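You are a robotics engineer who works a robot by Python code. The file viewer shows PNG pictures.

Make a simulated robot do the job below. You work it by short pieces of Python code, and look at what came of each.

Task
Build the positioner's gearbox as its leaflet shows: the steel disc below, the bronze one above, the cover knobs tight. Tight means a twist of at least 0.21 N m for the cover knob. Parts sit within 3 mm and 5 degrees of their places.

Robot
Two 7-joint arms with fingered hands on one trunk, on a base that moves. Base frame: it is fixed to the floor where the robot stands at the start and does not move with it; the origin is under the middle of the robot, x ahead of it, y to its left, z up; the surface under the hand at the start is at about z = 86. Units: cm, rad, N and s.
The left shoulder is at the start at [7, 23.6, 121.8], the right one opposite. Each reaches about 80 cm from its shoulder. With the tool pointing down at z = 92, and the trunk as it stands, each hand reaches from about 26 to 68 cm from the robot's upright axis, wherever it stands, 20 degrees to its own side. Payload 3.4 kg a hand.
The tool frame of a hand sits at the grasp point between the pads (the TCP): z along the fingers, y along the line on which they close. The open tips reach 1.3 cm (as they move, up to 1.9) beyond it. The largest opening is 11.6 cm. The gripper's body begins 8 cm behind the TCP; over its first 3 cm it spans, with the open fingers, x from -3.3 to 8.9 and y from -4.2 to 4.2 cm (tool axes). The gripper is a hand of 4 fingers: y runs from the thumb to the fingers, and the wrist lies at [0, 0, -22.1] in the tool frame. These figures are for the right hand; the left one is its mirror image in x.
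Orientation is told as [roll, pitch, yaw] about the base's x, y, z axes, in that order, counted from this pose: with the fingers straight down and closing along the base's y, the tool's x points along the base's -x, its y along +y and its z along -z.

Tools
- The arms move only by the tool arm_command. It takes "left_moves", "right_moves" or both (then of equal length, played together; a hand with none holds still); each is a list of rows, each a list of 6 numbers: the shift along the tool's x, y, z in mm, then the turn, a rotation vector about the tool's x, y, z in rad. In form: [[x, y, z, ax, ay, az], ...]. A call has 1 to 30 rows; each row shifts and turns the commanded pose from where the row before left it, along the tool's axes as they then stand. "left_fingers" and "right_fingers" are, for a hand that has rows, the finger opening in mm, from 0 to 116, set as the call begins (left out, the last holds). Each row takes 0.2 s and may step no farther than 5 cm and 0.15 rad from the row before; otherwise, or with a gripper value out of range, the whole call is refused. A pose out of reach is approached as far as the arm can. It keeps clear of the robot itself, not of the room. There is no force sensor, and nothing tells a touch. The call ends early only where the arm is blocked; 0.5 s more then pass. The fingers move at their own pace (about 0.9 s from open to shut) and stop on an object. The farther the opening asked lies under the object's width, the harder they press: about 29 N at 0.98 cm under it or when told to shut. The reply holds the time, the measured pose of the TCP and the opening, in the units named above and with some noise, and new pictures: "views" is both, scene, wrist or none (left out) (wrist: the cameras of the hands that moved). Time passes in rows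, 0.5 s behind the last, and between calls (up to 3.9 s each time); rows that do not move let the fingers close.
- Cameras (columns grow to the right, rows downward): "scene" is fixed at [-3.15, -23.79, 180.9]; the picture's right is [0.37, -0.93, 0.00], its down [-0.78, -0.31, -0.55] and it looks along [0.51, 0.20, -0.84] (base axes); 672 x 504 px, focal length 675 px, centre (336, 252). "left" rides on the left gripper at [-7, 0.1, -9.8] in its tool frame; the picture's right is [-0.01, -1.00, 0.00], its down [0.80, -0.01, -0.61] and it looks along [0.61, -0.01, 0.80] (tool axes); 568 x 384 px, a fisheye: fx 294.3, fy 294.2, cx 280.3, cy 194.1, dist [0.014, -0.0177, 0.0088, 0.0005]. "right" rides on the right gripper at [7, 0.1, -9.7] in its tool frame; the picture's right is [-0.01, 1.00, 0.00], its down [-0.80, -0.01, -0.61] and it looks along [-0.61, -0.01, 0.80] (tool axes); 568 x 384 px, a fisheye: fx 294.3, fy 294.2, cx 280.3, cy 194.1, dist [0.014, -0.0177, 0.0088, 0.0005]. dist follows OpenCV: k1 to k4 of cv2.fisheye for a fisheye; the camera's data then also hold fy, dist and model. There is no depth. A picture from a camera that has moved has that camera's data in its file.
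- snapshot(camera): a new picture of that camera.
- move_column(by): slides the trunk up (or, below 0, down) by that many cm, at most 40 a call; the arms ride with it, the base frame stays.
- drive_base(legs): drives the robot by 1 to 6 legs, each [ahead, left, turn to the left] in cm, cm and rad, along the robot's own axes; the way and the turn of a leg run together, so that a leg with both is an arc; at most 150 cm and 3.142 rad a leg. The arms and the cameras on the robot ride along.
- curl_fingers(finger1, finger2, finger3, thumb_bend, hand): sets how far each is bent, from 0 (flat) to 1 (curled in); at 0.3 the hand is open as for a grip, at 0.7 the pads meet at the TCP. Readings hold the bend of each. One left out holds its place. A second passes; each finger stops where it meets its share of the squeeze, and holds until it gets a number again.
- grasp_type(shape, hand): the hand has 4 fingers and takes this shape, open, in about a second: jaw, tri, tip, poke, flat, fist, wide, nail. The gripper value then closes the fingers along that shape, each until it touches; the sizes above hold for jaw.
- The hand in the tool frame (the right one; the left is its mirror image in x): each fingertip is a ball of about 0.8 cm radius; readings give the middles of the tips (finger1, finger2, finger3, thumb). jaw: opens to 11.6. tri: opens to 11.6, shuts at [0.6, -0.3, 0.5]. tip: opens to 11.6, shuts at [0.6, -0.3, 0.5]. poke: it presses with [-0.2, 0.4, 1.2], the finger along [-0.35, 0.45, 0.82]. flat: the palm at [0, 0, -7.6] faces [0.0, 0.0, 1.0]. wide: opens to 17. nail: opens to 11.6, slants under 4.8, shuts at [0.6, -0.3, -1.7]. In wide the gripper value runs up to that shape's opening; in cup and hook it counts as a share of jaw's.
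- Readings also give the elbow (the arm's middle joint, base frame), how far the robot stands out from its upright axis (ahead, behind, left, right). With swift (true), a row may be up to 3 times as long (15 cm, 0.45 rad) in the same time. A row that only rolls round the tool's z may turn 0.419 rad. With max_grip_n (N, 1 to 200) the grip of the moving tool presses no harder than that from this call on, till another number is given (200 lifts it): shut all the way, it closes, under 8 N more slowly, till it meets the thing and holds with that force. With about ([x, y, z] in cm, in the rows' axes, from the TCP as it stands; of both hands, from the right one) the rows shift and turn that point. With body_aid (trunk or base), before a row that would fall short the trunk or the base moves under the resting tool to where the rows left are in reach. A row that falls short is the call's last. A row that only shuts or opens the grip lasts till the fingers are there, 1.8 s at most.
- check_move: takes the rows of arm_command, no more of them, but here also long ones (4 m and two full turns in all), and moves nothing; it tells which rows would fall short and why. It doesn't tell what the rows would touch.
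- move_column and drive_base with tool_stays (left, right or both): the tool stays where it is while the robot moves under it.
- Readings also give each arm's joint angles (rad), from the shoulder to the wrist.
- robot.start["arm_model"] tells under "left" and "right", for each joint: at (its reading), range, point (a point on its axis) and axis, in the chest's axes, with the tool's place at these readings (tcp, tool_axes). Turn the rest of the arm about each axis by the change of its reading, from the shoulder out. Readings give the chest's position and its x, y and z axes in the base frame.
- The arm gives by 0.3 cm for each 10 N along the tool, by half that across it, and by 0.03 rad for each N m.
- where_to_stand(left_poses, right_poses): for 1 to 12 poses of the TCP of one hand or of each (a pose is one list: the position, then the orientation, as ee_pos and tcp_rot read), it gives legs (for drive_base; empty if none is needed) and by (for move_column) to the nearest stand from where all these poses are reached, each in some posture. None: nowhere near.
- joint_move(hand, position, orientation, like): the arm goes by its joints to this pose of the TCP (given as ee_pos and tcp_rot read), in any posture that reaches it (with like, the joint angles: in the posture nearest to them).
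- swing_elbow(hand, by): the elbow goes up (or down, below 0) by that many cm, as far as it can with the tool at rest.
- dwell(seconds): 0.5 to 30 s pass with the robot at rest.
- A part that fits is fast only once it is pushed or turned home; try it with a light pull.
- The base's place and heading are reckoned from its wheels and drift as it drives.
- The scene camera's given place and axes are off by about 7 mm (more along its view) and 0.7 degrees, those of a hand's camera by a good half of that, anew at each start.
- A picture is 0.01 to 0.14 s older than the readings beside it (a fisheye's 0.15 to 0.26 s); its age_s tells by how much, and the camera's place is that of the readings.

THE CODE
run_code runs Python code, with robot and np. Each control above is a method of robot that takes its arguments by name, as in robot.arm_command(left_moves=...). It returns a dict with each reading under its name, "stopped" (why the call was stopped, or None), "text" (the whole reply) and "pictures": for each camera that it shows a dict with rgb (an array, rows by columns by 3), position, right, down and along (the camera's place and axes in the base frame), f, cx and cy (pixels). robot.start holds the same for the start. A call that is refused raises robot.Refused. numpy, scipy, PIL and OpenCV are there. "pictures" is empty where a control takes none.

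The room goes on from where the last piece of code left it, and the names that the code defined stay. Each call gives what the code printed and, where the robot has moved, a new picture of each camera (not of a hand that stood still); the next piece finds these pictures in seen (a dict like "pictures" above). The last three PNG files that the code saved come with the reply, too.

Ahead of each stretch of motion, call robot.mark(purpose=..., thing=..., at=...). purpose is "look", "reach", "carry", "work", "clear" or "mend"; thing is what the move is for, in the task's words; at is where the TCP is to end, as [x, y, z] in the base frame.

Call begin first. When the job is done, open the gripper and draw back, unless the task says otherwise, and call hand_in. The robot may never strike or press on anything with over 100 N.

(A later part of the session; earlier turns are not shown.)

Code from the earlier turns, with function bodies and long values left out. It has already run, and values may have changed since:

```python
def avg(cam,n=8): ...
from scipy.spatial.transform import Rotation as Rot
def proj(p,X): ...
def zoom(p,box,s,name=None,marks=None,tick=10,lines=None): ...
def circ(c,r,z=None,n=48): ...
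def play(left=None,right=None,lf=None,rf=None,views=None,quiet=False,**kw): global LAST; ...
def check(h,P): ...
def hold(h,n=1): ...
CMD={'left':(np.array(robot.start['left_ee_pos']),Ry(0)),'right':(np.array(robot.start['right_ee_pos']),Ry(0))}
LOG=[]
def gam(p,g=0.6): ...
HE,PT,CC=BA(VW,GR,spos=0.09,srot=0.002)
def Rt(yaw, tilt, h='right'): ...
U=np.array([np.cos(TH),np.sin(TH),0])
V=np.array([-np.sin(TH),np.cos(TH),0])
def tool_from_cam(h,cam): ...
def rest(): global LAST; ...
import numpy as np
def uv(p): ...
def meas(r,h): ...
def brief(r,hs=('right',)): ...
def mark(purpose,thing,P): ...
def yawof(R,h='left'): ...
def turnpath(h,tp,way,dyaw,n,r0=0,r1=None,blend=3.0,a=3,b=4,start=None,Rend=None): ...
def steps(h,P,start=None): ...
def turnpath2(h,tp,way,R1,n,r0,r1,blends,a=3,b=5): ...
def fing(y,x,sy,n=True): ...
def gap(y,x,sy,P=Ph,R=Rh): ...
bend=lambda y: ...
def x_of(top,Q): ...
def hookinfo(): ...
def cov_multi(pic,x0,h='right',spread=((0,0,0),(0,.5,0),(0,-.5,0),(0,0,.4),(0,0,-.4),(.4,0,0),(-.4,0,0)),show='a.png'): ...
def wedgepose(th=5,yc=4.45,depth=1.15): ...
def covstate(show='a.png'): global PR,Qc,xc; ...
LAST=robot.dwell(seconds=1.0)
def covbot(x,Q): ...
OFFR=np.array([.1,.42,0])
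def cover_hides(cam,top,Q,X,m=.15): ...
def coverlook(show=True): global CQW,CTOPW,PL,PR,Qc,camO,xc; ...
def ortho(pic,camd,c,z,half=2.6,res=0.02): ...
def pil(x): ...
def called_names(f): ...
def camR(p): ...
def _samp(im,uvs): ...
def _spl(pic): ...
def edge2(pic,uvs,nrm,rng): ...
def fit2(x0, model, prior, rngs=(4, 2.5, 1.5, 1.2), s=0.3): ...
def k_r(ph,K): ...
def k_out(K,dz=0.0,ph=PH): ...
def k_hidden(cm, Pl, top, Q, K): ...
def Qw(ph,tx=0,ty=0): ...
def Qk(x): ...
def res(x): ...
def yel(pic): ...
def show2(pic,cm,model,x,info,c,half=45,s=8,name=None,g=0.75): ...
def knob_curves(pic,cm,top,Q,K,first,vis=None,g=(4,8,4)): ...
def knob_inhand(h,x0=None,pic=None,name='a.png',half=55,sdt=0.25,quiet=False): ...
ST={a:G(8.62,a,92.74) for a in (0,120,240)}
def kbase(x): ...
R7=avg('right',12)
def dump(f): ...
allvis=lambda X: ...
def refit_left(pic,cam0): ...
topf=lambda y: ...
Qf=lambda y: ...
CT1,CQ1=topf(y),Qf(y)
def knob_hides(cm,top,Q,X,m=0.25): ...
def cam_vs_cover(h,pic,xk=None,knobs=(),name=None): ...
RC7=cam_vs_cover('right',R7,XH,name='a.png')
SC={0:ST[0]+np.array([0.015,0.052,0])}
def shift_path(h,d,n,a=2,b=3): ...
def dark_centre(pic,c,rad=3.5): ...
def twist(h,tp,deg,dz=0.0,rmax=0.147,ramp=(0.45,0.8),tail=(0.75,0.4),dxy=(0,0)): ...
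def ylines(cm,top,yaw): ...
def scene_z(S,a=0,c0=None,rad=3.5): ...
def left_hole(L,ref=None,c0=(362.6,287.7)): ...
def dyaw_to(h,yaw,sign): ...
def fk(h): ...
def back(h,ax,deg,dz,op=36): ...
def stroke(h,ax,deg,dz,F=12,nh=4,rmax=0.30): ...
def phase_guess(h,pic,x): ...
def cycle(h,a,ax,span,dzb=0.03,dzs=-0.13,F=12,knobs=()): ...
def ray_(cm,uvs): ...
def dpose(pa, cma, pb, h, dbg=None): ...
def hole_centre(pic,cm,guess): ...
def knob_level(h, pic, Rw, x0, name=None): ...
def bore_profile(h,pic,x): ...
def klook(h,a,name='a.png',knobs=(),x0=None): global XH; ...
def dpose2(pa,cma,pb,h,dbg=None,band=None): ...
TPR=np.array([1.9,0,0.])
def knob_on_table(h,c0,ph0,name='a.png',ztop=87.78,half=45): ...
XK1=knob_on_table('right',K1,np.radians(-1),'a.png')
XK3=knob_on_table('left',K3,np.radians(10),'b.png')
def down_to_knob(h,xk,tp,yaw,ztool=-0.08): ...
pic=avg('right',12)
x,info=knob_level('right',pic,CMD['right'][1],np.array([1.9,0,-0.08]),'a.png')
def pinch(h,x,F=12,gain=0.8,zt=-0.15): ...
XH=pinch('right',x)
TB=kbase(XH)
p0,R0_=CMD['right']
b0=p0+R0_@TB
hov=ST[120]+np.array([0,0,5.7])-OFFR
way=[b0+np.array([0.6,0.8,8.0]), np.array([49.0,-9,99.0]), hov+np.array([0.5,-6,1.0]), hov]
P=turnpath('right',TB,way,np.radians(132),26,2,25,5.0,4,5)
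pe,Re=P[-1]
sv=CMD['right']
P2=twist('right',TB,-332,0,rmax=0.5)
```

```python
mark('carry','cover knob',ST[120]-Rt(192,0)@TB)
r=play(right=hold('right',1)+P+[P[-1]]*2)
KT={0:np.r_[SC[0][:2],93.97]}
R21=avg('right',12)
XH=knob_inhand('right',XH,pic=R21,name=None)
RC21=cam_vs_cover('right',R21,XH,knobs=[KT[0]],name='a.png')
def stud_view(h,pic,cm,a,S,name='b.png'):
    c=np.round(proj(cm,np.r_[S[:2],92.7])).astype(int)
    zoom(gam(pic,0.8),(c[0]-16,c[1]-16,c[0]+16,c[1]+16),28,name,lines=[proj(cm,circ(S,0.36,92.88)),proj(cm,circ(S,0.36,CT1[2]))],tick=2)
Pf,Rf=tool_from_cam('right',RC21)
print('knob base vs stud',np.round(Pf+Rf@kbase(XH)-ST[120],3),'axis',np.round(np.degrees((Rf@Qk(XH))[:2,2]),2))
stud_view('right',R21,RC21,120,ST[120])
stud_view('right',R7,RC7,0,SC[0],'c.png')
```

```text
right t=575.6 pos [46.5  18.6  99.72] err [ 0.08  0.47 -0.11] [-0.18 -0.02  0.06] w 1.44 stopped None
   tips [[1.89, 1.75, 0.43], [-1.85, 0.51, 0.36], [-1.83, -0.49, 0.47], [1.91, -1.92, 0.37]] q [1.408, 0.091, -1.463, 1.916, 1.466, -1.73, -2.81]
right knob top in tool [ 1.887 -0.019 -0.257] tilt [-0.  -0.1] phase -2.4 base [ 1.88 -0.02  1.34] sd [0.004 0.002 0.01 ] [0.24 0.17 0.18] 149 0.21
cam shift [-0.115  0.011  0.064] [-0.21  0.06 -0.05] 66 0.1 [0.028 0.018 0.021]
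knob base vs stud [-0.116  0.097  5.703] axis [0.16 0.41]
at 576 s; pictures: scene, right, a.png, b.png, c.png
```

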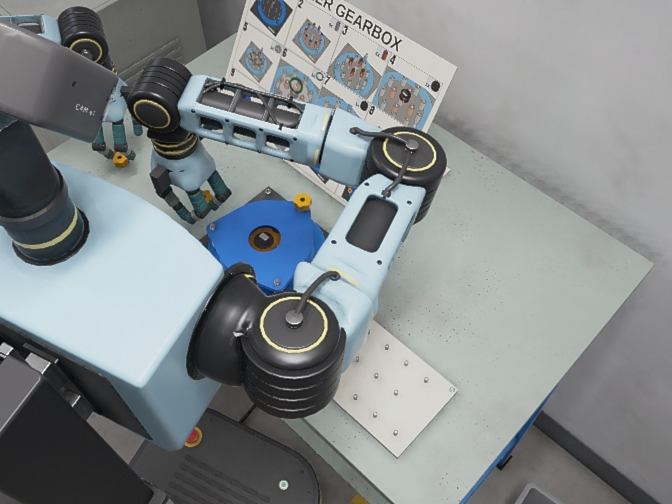

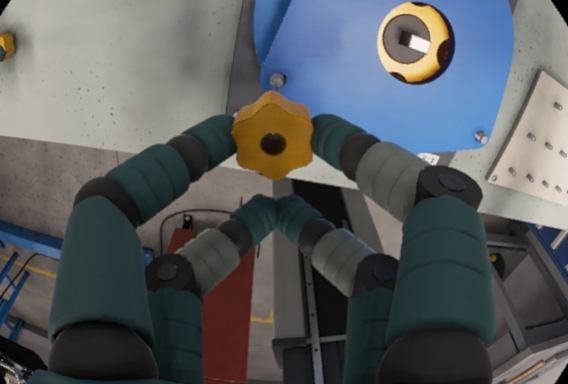

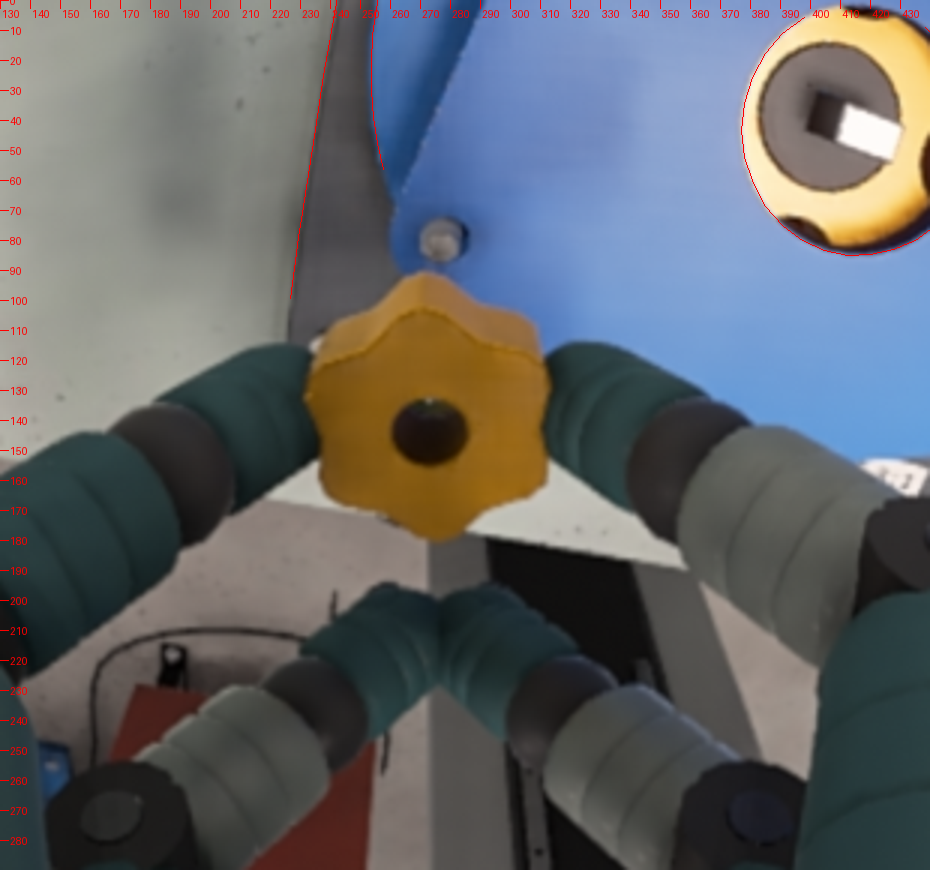

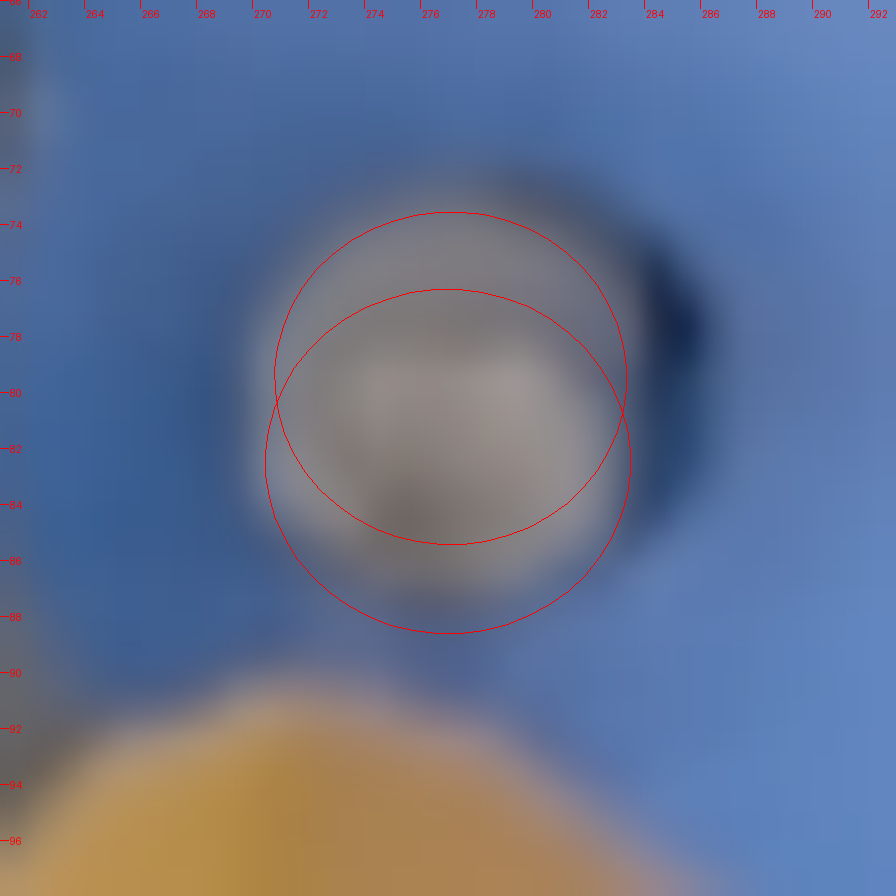

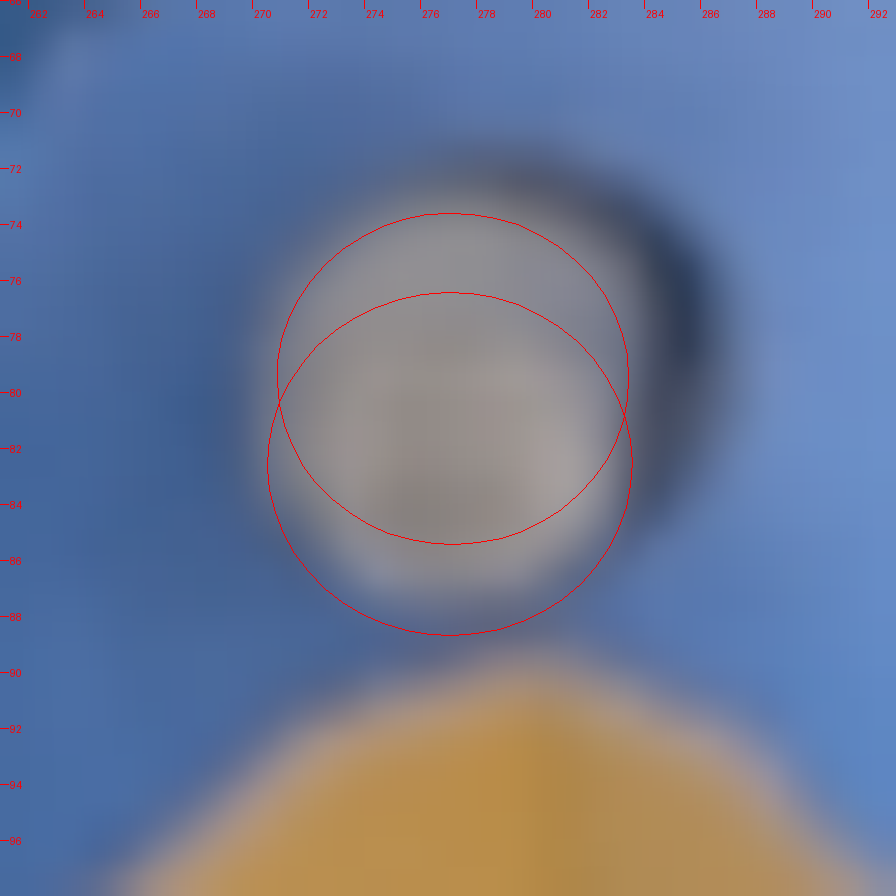

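```python
SC[120]=ST[120].copy()
P=shift_path('right',[0.11,-0.12,-5.2],7,2,4)
r=play(right=P+[P[-1]]*3)
R22=avg('right',12)
XH=knob_inhand('right',XH,pic=R22,name=None)
RC22=cam_vs_cover('right',R22,XH,knobs=[KT[0]],name='a.png')
Pf,Rf=tool_from_cam('right',RC22)
print('knob base vs stud',np.round(Pf+Rf@kbase(XH)-SC[120],3),'axis',np.round(np.degrees((Rf@Qk(XH))[:2,2]),2),'top',np.round(Pf+Rf@XH[:3]-SC[120],3))
S22=avg('scene',12); zoom(S22,(190,205,235,250),18,'b.png',tick=5,lines=[proj(CC[0],circ(SC[120],0.425,(Pf+Rf@XH[:3])[2]))])
```

```text
right t=577.7 pos [46.57 18.43 94.55] err [ 0.05  0.42 -0.08] [-0.18 -0.02  0.06] w 1.44 stopped None
   tips [[1.89, 1.75, 0.43], [-1.85, 0.51, 0.36], [-1.83, -0.49, 0.47], [1.91, -1.92, 0.37]] q [1.332, 0.11, -1.566, 1.906, 1.358, -1.646, -2.829]
right knob top in tool [ 1.885 -0.018 -0.263] tilt [-0.1  0.7] phase -2.6 base [ 1.9  -0.01  1.34] sd [0.004 0.002 0.009] [0.23 0.17 0.17] 150 0.18
cam shift [-0.116  0.118  0.124] [-0.07  0.06 -0.15] 65 0.11 [0.019 0.01  0.013]
knob base vs stud [-0.02   0.025  0.598] axis [-0.59  0.51] top [-0.037  0.04   2.197]
at 578 s; pictures: scene, right, a.png, b.png
```

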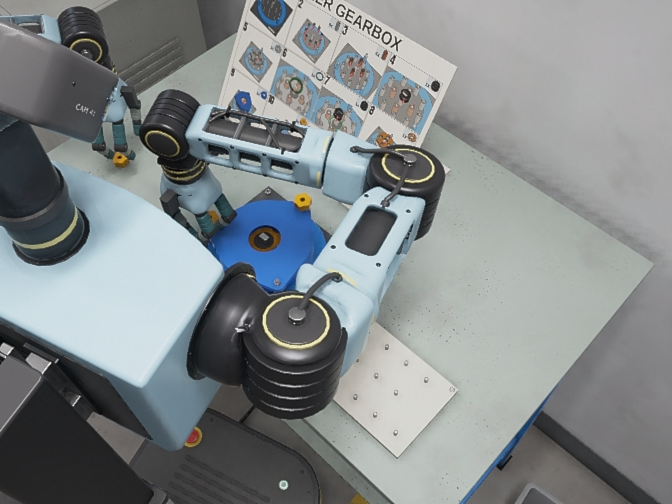

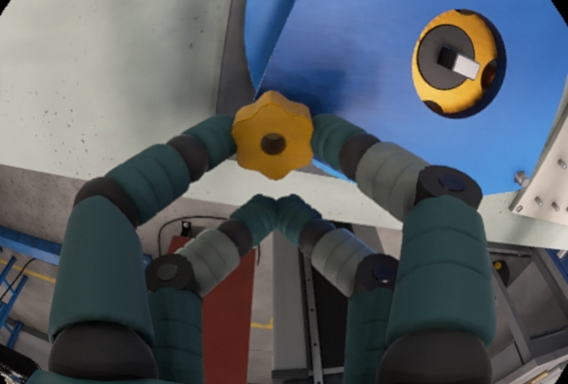

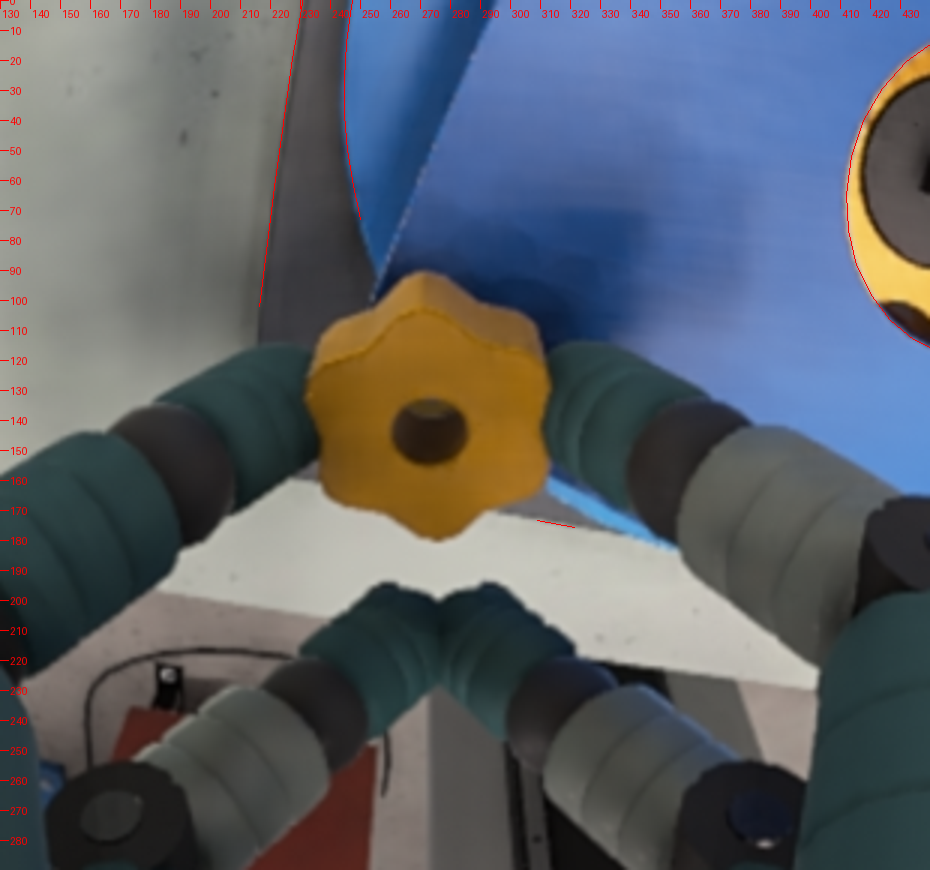

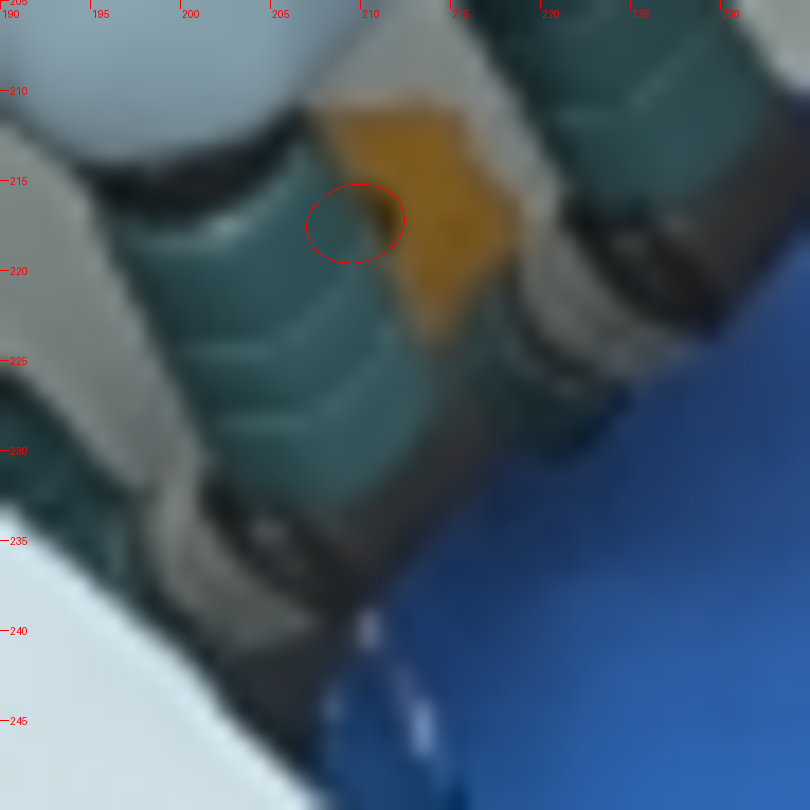

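```python
P=shift_path('right',[0.02,-0.02,-0.65],3,1,2)
r=play(right=P+[P[-1]]*2)
R23,RC23=klook('right',120,knobs=[KT[0]])
print(np.round(np.degrees(knob_inhand('right',XH,pic=R23,name=None)[3:5]),1))
```

```text
right t=578.8 pos [46.46 18.48 94.03] err [-0.08  0.49  0.05] [-0.09 -0.16  0.06] w 1.44 stopped None
   tips [[1.89, 1.75, 0.43], [-1.85, 0.51, 0.36], [-1.83, -0.49, 0.47], [1.91, -1.92, 0.37]] q [1.325, 0.112, -1.576, 1.906, 1.344, -1.637, -2.831]
cam shift [0.013 0.042 0.08 ] [-0.11  0.15 -0.08] 61 0.11 [0.017 0.008 0.011]
knob in tool [ 1.918 -0.024 -0.292] phase 57.2 150 0.18 | vs stud [0.016 0.016] top z cam 94.40 read 94.33
   hand yaw cmd -168.00 read -167.94 cam -168.01 knob yaw mod60 14.7
right knob top in tool [ 1.918 -0.024 -0.296] tilt [-0.1  0.4] phase 57.2 base [ 1.93 -0.02  1.3 ] sd [0.004 0.002 0.009] [0.23 0.16 0.17] 151 0.2
[-0.1  0.4]
at 579 s; pictures: scene, right, a.png
```

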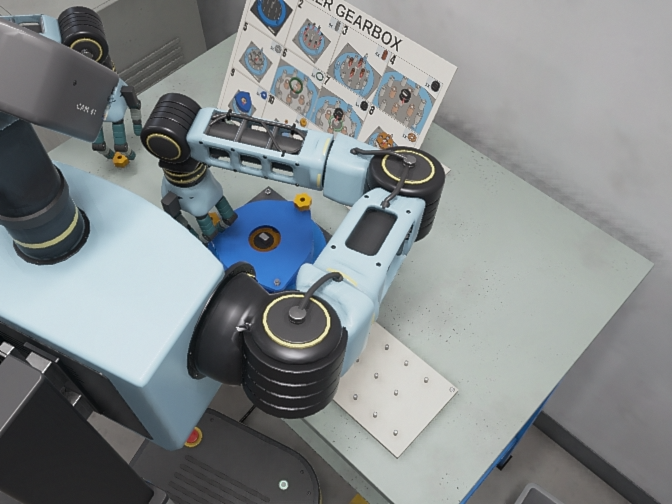

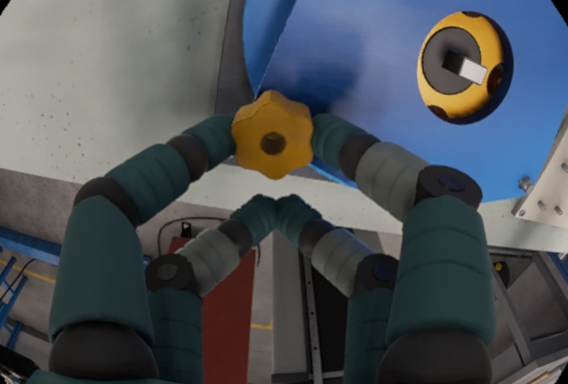

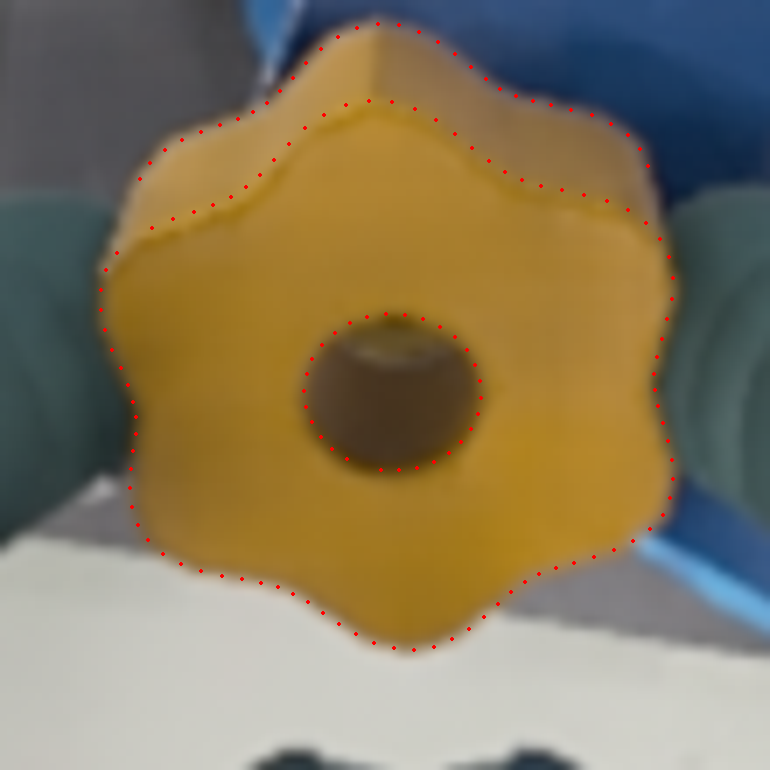

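```python
AX=np.array([1.91,-0.01,0])
P=twist('right',AX,-332,-0.15,rmax=0.26,ramp=(0.15,0.35,0.6,0.85),tail=(0.7,0.3))
mark('work','cover knob',P[-1][0]+OFFR)
r=play(right=P+[P[-1]]*2,swift=True)
R24,RC24=klook('right',120,knobs=[KT[0]])
def depth(h,pic):
    dd,pr=bore_profile(h,pic,XH); g=np.gradient(pr); w=(dd>0.6)&(dd<1.45); return round(dd[np.argmin(np.where(w,g,0))],2)
print('stud depth',depth('right',R24),LAST['chest position'])
```

```text
right t=584.6 pos [46.48 17.62 93.86] err [-0.13  0.55  0.03] [ 0.16 -0.13  0.15] w 1.43 stopped None
   tips [[1.89, 1.75, 0.43], [-1.85, 0.51, 0.36], [-1.83, -0.49, 0.47], [1.91, -1.92, 0.37]] q [1.138, 0.14, -1.435, 1.939, 1.203, -1.794, 2.904]
cam shift [ 0.053 -0.045 -0.036] [-0.37 -0.12  0.6 ] 55 0.2 [0.018 0.009 0.026]
knob in tool [ 1.955 -0.022 -0.43 ] phase 54.2 148 0.2 | vs stud [0.03  0.029] top z cam 94.26 read 94.30
   hand yaw cmd -140.00 read -139.85 cam -139.25 knob yaw mod60 46.6
stud depth 1.33 [16.15, 15.07, 121.49]
at 585 s; pictures: scene, right, a.png
```

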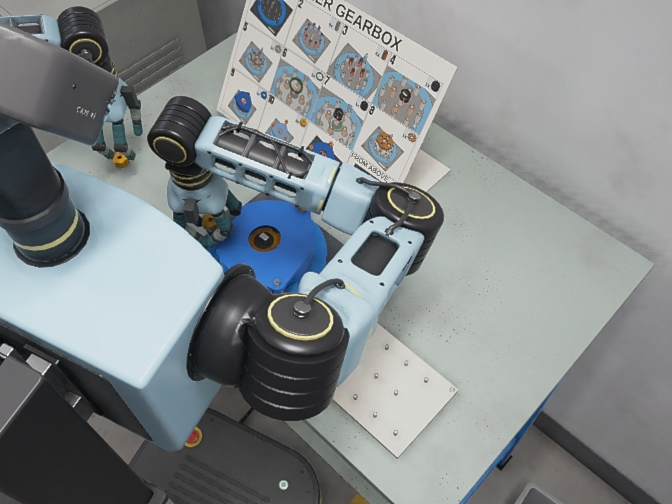

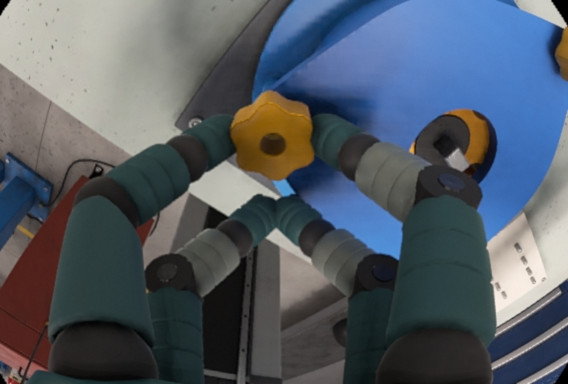

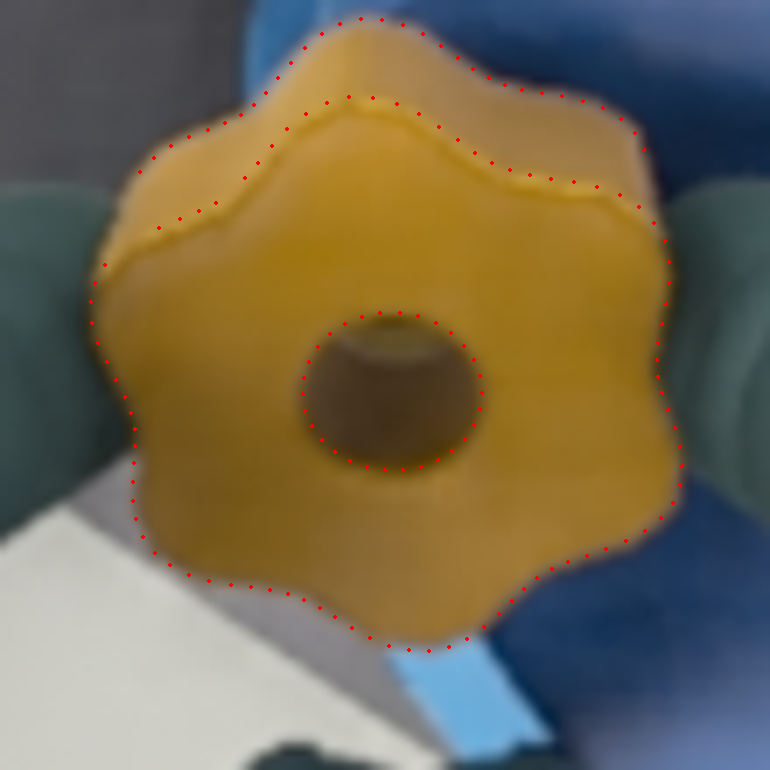

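```python
KY=[46.6]
def cycle(h,a,ax,span,dzb=0.02,dzs=-0.12,F=12,knobs=(),turn=None):
    turn=turn or span
    back(h,ax,span,dzb)
    stroke(h,ax,-turn,dzs,F=F,nh=5)
    pic,cm=klook(h,a,knobs=knobs)
    Pf,Rf=tool_from_cam(h,cm); Q=Rf@Qk(XH); ky=np.degrees(np.arctan2(Q[:,0]@V,Q[:,0]@U))%60
    lost=((ky-KY[-1])+turn+30)%60-30; KY.append(ky)
    tw=(yawof(meas(LAST,h)[1],h)-yawof(CMD[h][1],h)+180)%360-180
    print('   lost %.1f deg (mod 60), twist on hand %.2f deg, stud depth %.2f'%(lost,tw,depth(h,pic)),LAST['chest position'])
    return lost,tw,(Pf+Rf@XH[:3])[2],pic,cm
dzb=0.27
for i in range(3):
    lost,tw,z,pic,cm=cycle('right',120,np.array([1.92,-0.01,0]),332,dzb=dzb,knobs=[KT[0]])
    dzb=float(np.clip(-0.27-XH[2],-0.1,0.25))*0.7
    if abs(lost-6)>9 or tw>0.6 or abs(abs(XH[0])-1.92)>0.2 or z<94.0: break
```

```text
right t=589.7 pos [46.56 18.47 94.01] err [ 0.02  0.47 -0.09] [ 0.34 -0.06  0.35] w 3.66 stopped None
   tips [[1.92, 2.69, 0.5], [-1.95, 2.68, 0.49], [-1.89, -2.61, 0.5], [1.95, -2.65, 0.42]] q [1.485, 0.11, -1.691, 1.909, 1.463, -1.487, -2.815]
right t=596.0 pos [46.55 17.61 93.96] err [-0.06  0.54 -0.02] [0.11 0.03 0.09] w 1.48 stopped None
   tips [[1.84, 1.77, 0.42], [-1.88, 0.64, 0.45], [-1.84, -0.53, 0.36], [1.84, -1.86, 0.4]] q [1.145, 0.14, -1.447, 1.932, 1.21, -1.782, 2.906]
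cam shift [-0.008 -0.039 -0.081] [-0.19 -0.15  1.  ] 58 0.12 [0.018 0.009 0.026]
knob in tool [ 1.929 -0.032 -0.286] phase 14.7 150 0.23 | vs stud [0.009 0.036] top z cam 94.17 read 94.25
   hand yaw cmd -140.00 read -139.91 cam -138.91 knob yaw mod60 26.4
   lost 11.8 deg (mod 60), twist on hand 0.09 deg, stud depth 1.31 [16.03, 15.13, 121.61]
right t=601.1 pos [46.55 18.55 93.71] err [ 0.01  0.55 -0.28] [ 0.28 -0.05  0.24] w 3.65 stopped None
   tips [[1.93, 2.68, 0.51], [-1.9, 2.61, 0.38], [-1.89, -2.59, 0.45], [1.86, -2.58, 0.55]] q [1.487, 0.108, -1.705, 1.909, 1.461, -1.473, -2.81]
right t=607.5 pos [45.86 16.86 93.83] err [-0.74 -0.2  -0.04] [0.05 0.02 0.32] w 1.34 stopped None
   tips [[1.92, 1.08, 0.3], [-1.92, 0.67, 0.49], [-1.91, -0.38, 0.55], [1.83, -1.99, 0.31]] q [1.148, 0.154, -1.452, 1.951, 1.213, -1.775, 2.908]
cam shift [-0.153 -0.073 -0.056] [-0.01 -0.03  0.51] 47 0.1 [0.013 0.011 0.011]
knob in tool [ 2.94  -0.517 -0.293] phase 39.6 142 0.22 | vs stud [-0.008  0.024] top z cam 94.07 read 94.12
   hand yaw cmd -140.00 read -139.68 cam -139.17 knob yaw mod60 1.3
   lost 6.9 deg (mod 60), twist on hand 0.32 deg, stud depth 1.19 [15.55, 14.72, 121.6]
at 608 s; pictures: scene, right, left, a.png
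```

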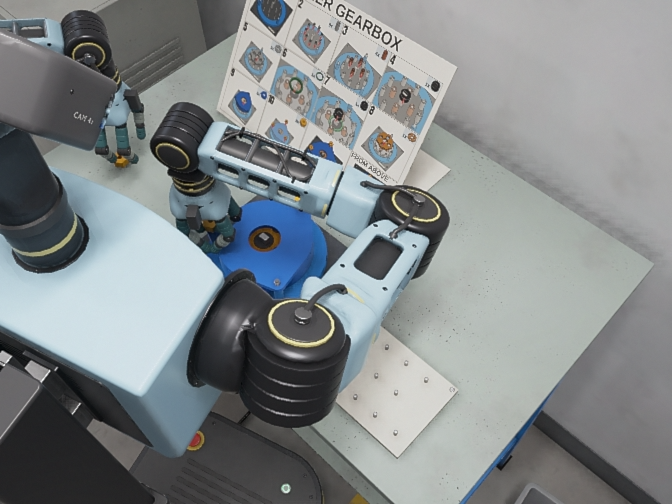

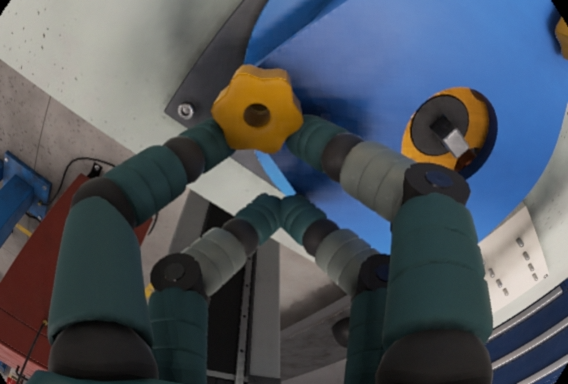

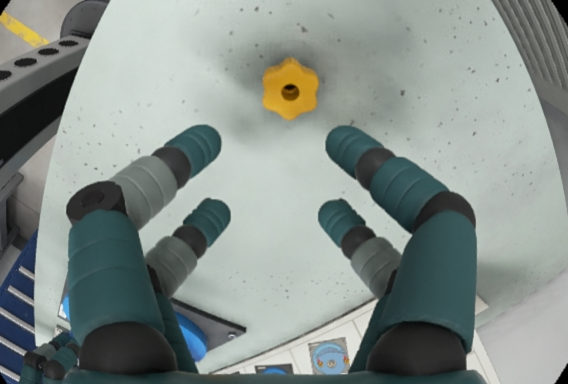

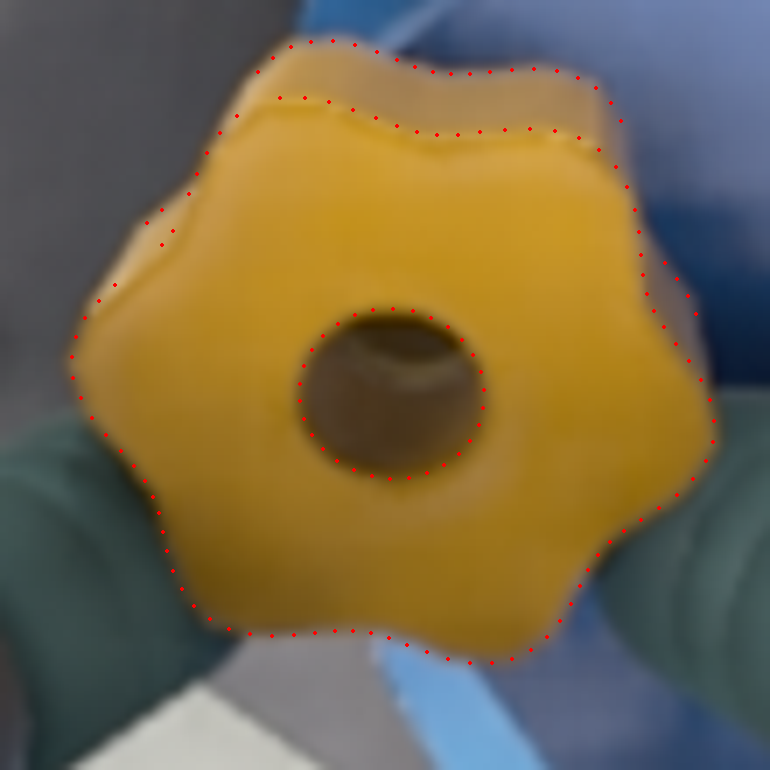

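```python
R25,RC25=pic,cm
rest(); brief(LAST,['left','right'])
for e in LOG[-9:]+[LAST]:
    print(e['clock'],e['robot x, y, heading'],e['chest position'],np.round(e['chest axes'][0],4),np.round(e['chest axes'][2],4),e['right_ee_pos'],e['left_ee_pos'],e['stopped'])
print(LOG[-1]['text'][-900:])
x=knob_on_table('left',XK3[:3]+np.array([0,0,0]),XK3[3],'b.png',ztop=87.64)
```

```text
left t=608.0 pos [58.95 40.27 91.99] err [-0.73 -0.54 -0.12] [-0.2  -0.12 -0.04] w 4.02 stopped None
   tips [[-1.93, 2.8, 0.46], [1.89, 2.76, 0.4], [1.92, -2.74, 0.43], [-1.88, -2.76, 0.36]] q [1.37, 1.262, -1.618, 2.032, -1.712, 1.382, 1.176]
right t=608.0 pos [45.85 16.87 93.84] err [-0.75 -0.19 -0.03] [0.05 0.02 0.32] w 1.33 stopped None
   tips [[1.92, 1.08, 0.3], [-1.92, 0.67, 0.49], [-1.91, -0.38, 0.55], [1.83, -1.99, 0.31]] q [1.148, 0.154, -1.452, 1.951, 1.213, -1.775, 2.908]
569.7 [18.0, 17.4, -0.087] [16.19, 14.68, 121.43] [ 0.9963 -0.0851  0.0136] [-0.0153 -0.0199  0.9997] [39.19, -29.83, 87.61] [59.5, 41.81, 92.14] None
575.6 [18.0, 17.4, -0.087] [16.2, 15.09, 121.7] [ 0.9963 -0.085   0.0136] [-0.0151 -0.0173  0.9997] [46.49, 19.09, 99.83] [59.47, 41.82, 92.14] None
577.7 [18.0, 17.4, -0.087] [16.21, 15.08, 121.7] [ 0.9963 -0.085   0.0135] [-0.015  -0.0174  0.9997] [46.57, 18.92, 94.66] [59.47, 41.83, 92.13] None
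578.8 [18.01, 17.4, -0.087] [16.15, 15.15, 121.69] [ 0.9963 -0.085   0.0131] [-0.0146 -0.0173  0.9997] [46.46, 18.97, 94.14] [59.48, 41.84, 92.12] None
584.6 [18.01, 17.4, -0.087] [16.15, 15.07, 121.49] [ 0.9963 -0.085   0.014 ] [-0.0154 -0.0168  0.9997] [46.48, 18.11, 93.97] [59.44, 41.85, 92.14] None
589.7 [18.0, 17.4, -0.087] [16.13, 15.08, 121.65] [ 0.9963 -0.085   0.0134] [-0.015  -0.0175  0.9997] [46.56, 18.96, 94.12] [59.46, 41.82, 92.13] None
596.0 [18.01, 17.4, -0.087] [16.03, 15.13, 121.61] [ 0.9963 -0.0852  0.0136] [-0.0152 -0.0172  0.9997] [46.55, 18.1, 94.07] [59.48, 41.81, 92.13] None
601.1 [18.0, 17.4, -0.087] [16.1, 14.94, 121.79] [ 0.9963 -0.085   0.0134] [-0.0149 -0.0175  0.9997] [46.55, 19.04, 93.82] [59.47, 41.83, 92.13] None
607.5 [17.37, 16.5, -0.087] [15.55, 14.72, 121.6] [ 0.9962 -0.0854  0.015 ] [-0.0161 -0.0126  0.9998] [45.87, 17.35, 93.94] [58.75, 40.88, 92.09] None
608.0 [17.38, 16.5, -0.087] [15.54, 14.71, 121.6] [ 0.9963 -0.0852  0.0151] [-0.0162 -0.0127  0.9998] [45.86, 17.36, 93.95] [58.75, 40.88, 92.1] None
56, 0.56, 0.56]
left_fingertips: [[-1.93, 2.8, 0.46], [1.89, 2.76, 0.4], [1.92, -2.74, 0.43], [-1.88, -2.76, 0.36]]
left_joint angles: [1.37, 1.262, -1.618, 2.032, -1.712, 1.382, 1.176]
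left_elbow: [39.44, 63.46, 118.85]
right_ee_pos: [45.87, 17.35, 93.94]
right_tcp_rot: [-0.001, 0.0, -2.826]
right_grip_width: 1.34
right_shape: wide
right_bend: [0.68, 0.7, 0.72, 0.61]
right_fingertips: [[1.92, 1.08, 0.3], [-1.92, 0.67, 0.49], [-1.91, -0.38, 0.55], [1.83, -1.99, 0.31]]
right_joint angles: [1.148, 0.154, -1.452, 1.951, 1.213, -1.775, 2.908]
right_elbow: [47.55, -11.42, 110.33]
right joints allow a turn about the tool's z of: [0.175, -5.934]
trunk travel left (down, up): [-72.0, 22.0]
robot x, y, heading: [17.37, 16.5, -0.087]
stands out: [46.0, 26.6, 53.7, 32.6]
chest position: [15.55, 14.72, 121.6]
chest axes: [[0.9962, -0.0854, 0.015], [0.0852, 0.9963, 0.014], [-0.0161, -0.0126, 0.9998]]
left knob [58.88 42.97 87.57] phase 8.7 n 145 0.12 | tool [-2.61 -0.73  4.41] yaw 130.0
at 608 s; pictures: scene, b.png
```

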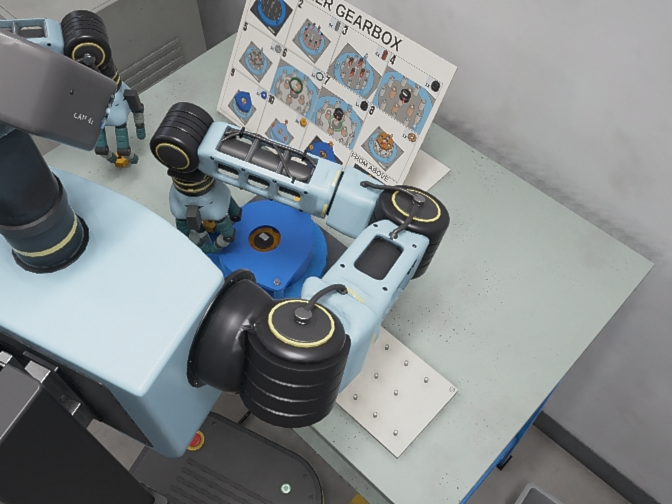

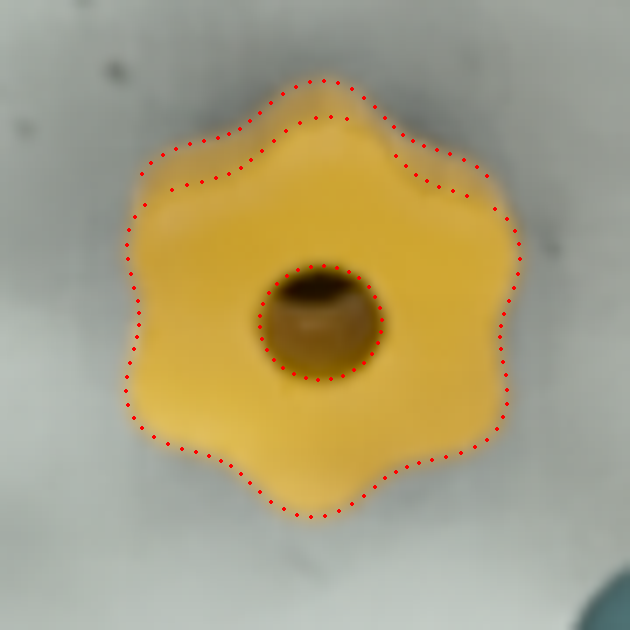

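```python
DB=np.array([-0.63,-0.90,0])
p0,R0_=CMD['right']
mark('mend','cover knob',meas(LAST,'right')[0]-DB)
P=[(p0-DB*f,R0_) for f in (0.35,0.8,1.0,1.0,1.0)]
r=play(right=P,rf=38)
R26,RC26=klook('right',120,knobs=[KT[0]],x0=[1.95,0,-0.3,0,0,0])
print(LAST['robot x, y, heading'],LAST['chest position'],LAST['chest axes'][2],'stud depth',depth('right',R26)); brief(LAST,['left'])
```

```text
right t=609.3 pos [46.89 17.55 93.73] err [-0.35 -0.41 -0.14] [-0.04 -0.25  0.26] w 3.93 stopped None
   tips [[1.83, 2.81, 0.43], [-1.89, 2.72, 0.4], [-1.86, -2.67, 0.49], [1.85, -2.82, 0.49]] q [1.155, 0.124, -1.45, 1.899, 1.21, -1.772, 2.889]
cam shift [-0.185  0.035 -0.012] [-0.32  0.02  0.04] 61 0.2 [0.016 0.008 0.013]
knob in tool [ 1.74  -0.106 -0.337] phase 39.8 147 0.23 | vs stud [-0.023  0.047] top z cam 94.06 read 94.07
   hand yaw cmd -140.00 read -139.74 cam -139.70 knob yaw mod60 0.5
[17.41, 16.5, -0.087] [15.69, 14.77, 121.6] [-0.0152, -0.0128, 0.9998] stud depth 1.2
left t=609.3 pos [59.14 40.29 91.97] err [-0.54 -0.52 -0.14] [-0.2  -0.12 -0.04] w 4.02 stopped None
   tips [[-1.93, 2.8, 0.46], [1.89, 2.76, 0.4], [1.92, -2.74, 0.43], [-1.88, -2.76, 0.36]] q [1.37, 1.262, -1.616, 2.033, -1.712, 1.382, 1.178]
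at 609 s; pictures: scene, right, a.png
```

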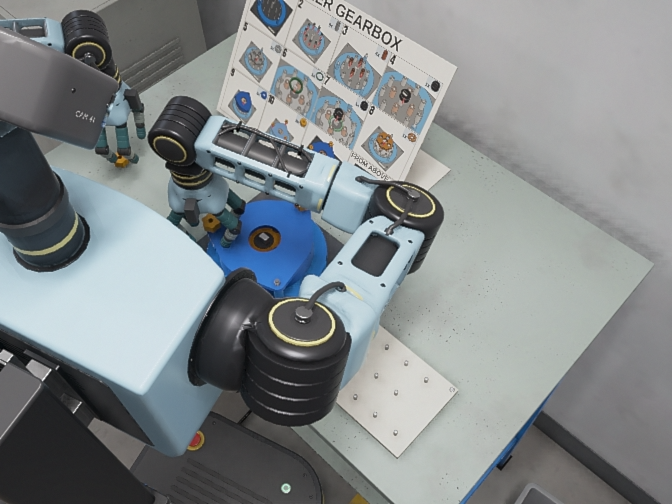

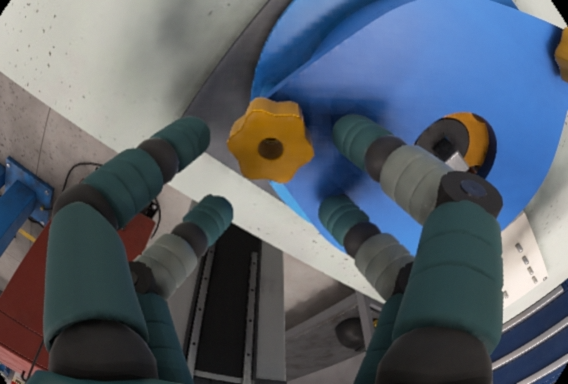

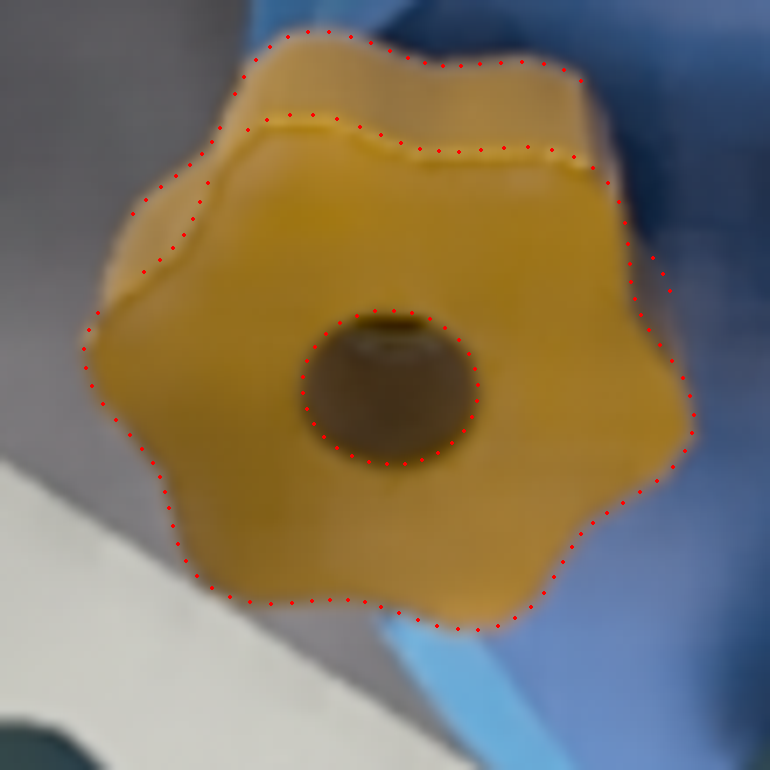

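```python
def back(h,ax,deg,dz,op=36,goal=None):
    # swing about the knob where it stands, ending with the knob at `goal` in the tool frame
    ax=np.array([ax[0],ax[1],0.]); sx=1 if h=='right' else -1
    goal=np.array([1.9*sx,0.0,0]) if goal is None else goal
    Re=Rot.from_rotvec([0,0,np.radians(deg)]).as_matrix()@CMD[h][1]
    d=Re@(ax-goal)
    P=hold(h,1)+twist(h,ax,deg,dz,rmax=0.32,ramp=(0.3,0.7),tail=(0.7,0.3),dxy=d[:2])
    return play(**{h:P+[P[-1]]*2,fk(h):op},swift=True)
mark('work','cover knob',meas(LAST,'right')[0])
r=back('right',XH,330,0.08,op=38)
R27,RC27=klook('right',120,knobs=[KT[0]],x0=[1.9,0,-0.3,0,0,0])
print(LAST['robot x, y, heading'],LAST['chest position'],LAST['chest axes'][2])
```

```text
right t=614.4 pos [46.66 18.59 93.59] err [-0.36 -0.41 -0.36] [ 0.2  -0.16  0.12] w 3.86 stopped None
   tips [[1.83, 2.81, 0.43], [-1.89, 2.72, 0.4], [-1.86, -2.67, 0.49], [1.9, -2.68, 0.49]] q [1.491, 0.087, -1.712, 1.874, 1.463, -1.463, -2.787]
cam shift [-0.204 -0.069  0.11 ] [-0.13  0.04 -0.13] 64 0.11 [0.017 0.008 0.011]
knob in tool [ 1.941 -0.095 -0.368] phase 9.5 150 0.21 | vs stud [0.015 0.021] top z cam 94.07 read 93.96
   hand yaw cmd -170.00 read -169.88 cam -170.01 knob yaw mod60 0.5
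[17.41, 16.5, -0.087] [15.51, 14.73, 121.78] [-0.0151, -0.0127, 0.9998]
at 614 s; pictures: scene, right, a.png
```

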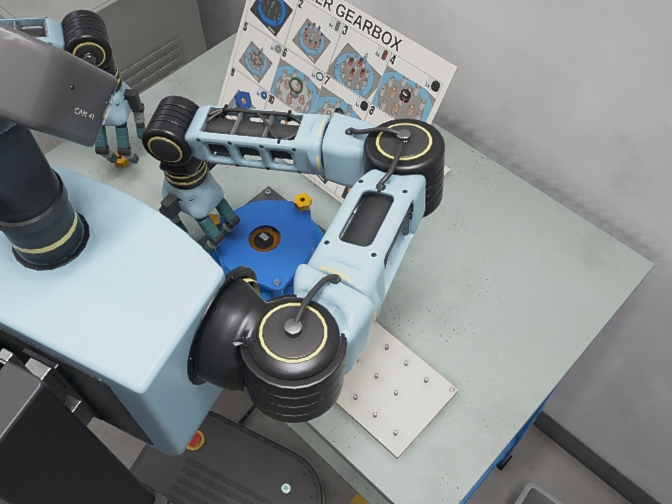

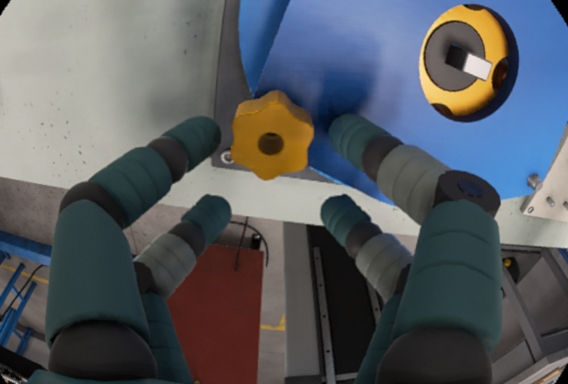

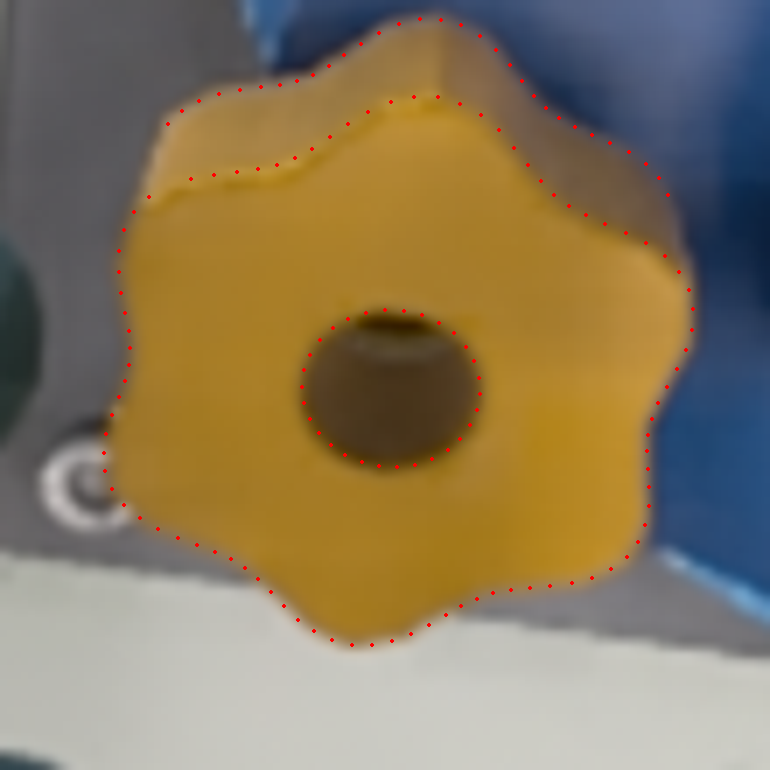

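```python
def kstat(h,a,turn,knobs=(),x0=None,name='a.png'):
    pic,cm=klook(h,a,knobs=knobs,x0=x0,name=name)
    Pf,Rf=tool_from_cam(h,cm); Q=Rf@Qk(XH); ky=np.degrees(np.arctan2(Q[:,0]@V,Q[:,0]@U))%60
    lost=((ky-KY[-1])+turn+30)%60-30; KY.append(ky)
    tw=(yawof(meas(LAST,h)[1],h)-yawof(CMD[h][1],h)+180)%360-180
    print('   lost %.1f deg (mod 60), twist on hand %.2f deg, stud depth %.2f'%(lost,tw,depth(h,pic)),LAST['robot x, y, heading'],LAST['chest position'],LAST['chest axes'][2])
    return pic,cm,lost,tw
KY=[0.5]
p0,R0_=CMD['right']; p1=p0+R0_@np.array([0.0,-0.07,-0.08]); sv=CMD['right']
CMD['right']=(p1,R0_); P=twist('right',np.array([1.92,-0.01,0]),-180,-0.06); CMD['right']=sv
P=[(p1,R0_)]*6+P
print(len(P),steps('right',P))
r=play(right=P,rf=0,max_grip_n=8)
pic,cm,lost,tw=kstat('right',120,180,knobs=[KT[0]],x0=[1.92,0,-0.3,0,0,0])
```

```text
29 (np.float64(0.2816272592417558), np.float64(0.14680339502756076))
right t=620.7 pos [50.33 17.69 93.75] err [-0.45 -0.55 -0.22] [0.12 0.03 0.09] w 1.55 stopped None
   tips [[1.87, 1.87, 0.42], [-1.93, 0.6, 0.47], [-1.93, -0.52, 0.46], [1.81, -1.88, 0.38]] q [1.381, 0.122, -1.593, 1.775, 1.393, -1.574, 0.211]
cam shift [-0.044  0.043  0.033] [-0.09  0.23  0.25] 61 0.11 [0.014 0.009 0.015]
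knob in tool [ 1.994  0.005 -0.276] phase 41.6 145 0.21 | vs stud [-0.012  0.001] top z cam 94.07 read 94.03
   hand yaw cmd 10.00 read 10.09 cam 10.34 knob yaw mod60 28.8
   lost 28.3 deg (mod 60), twist on hand 0.09 deg, stud depth 1.34 [17.41, 16.5, -0.087] [15.6, 14.71, 121.34] [-0.0151, -0.0129, 0.9998]
at 621 s; pictures: scene, right, a.png
```

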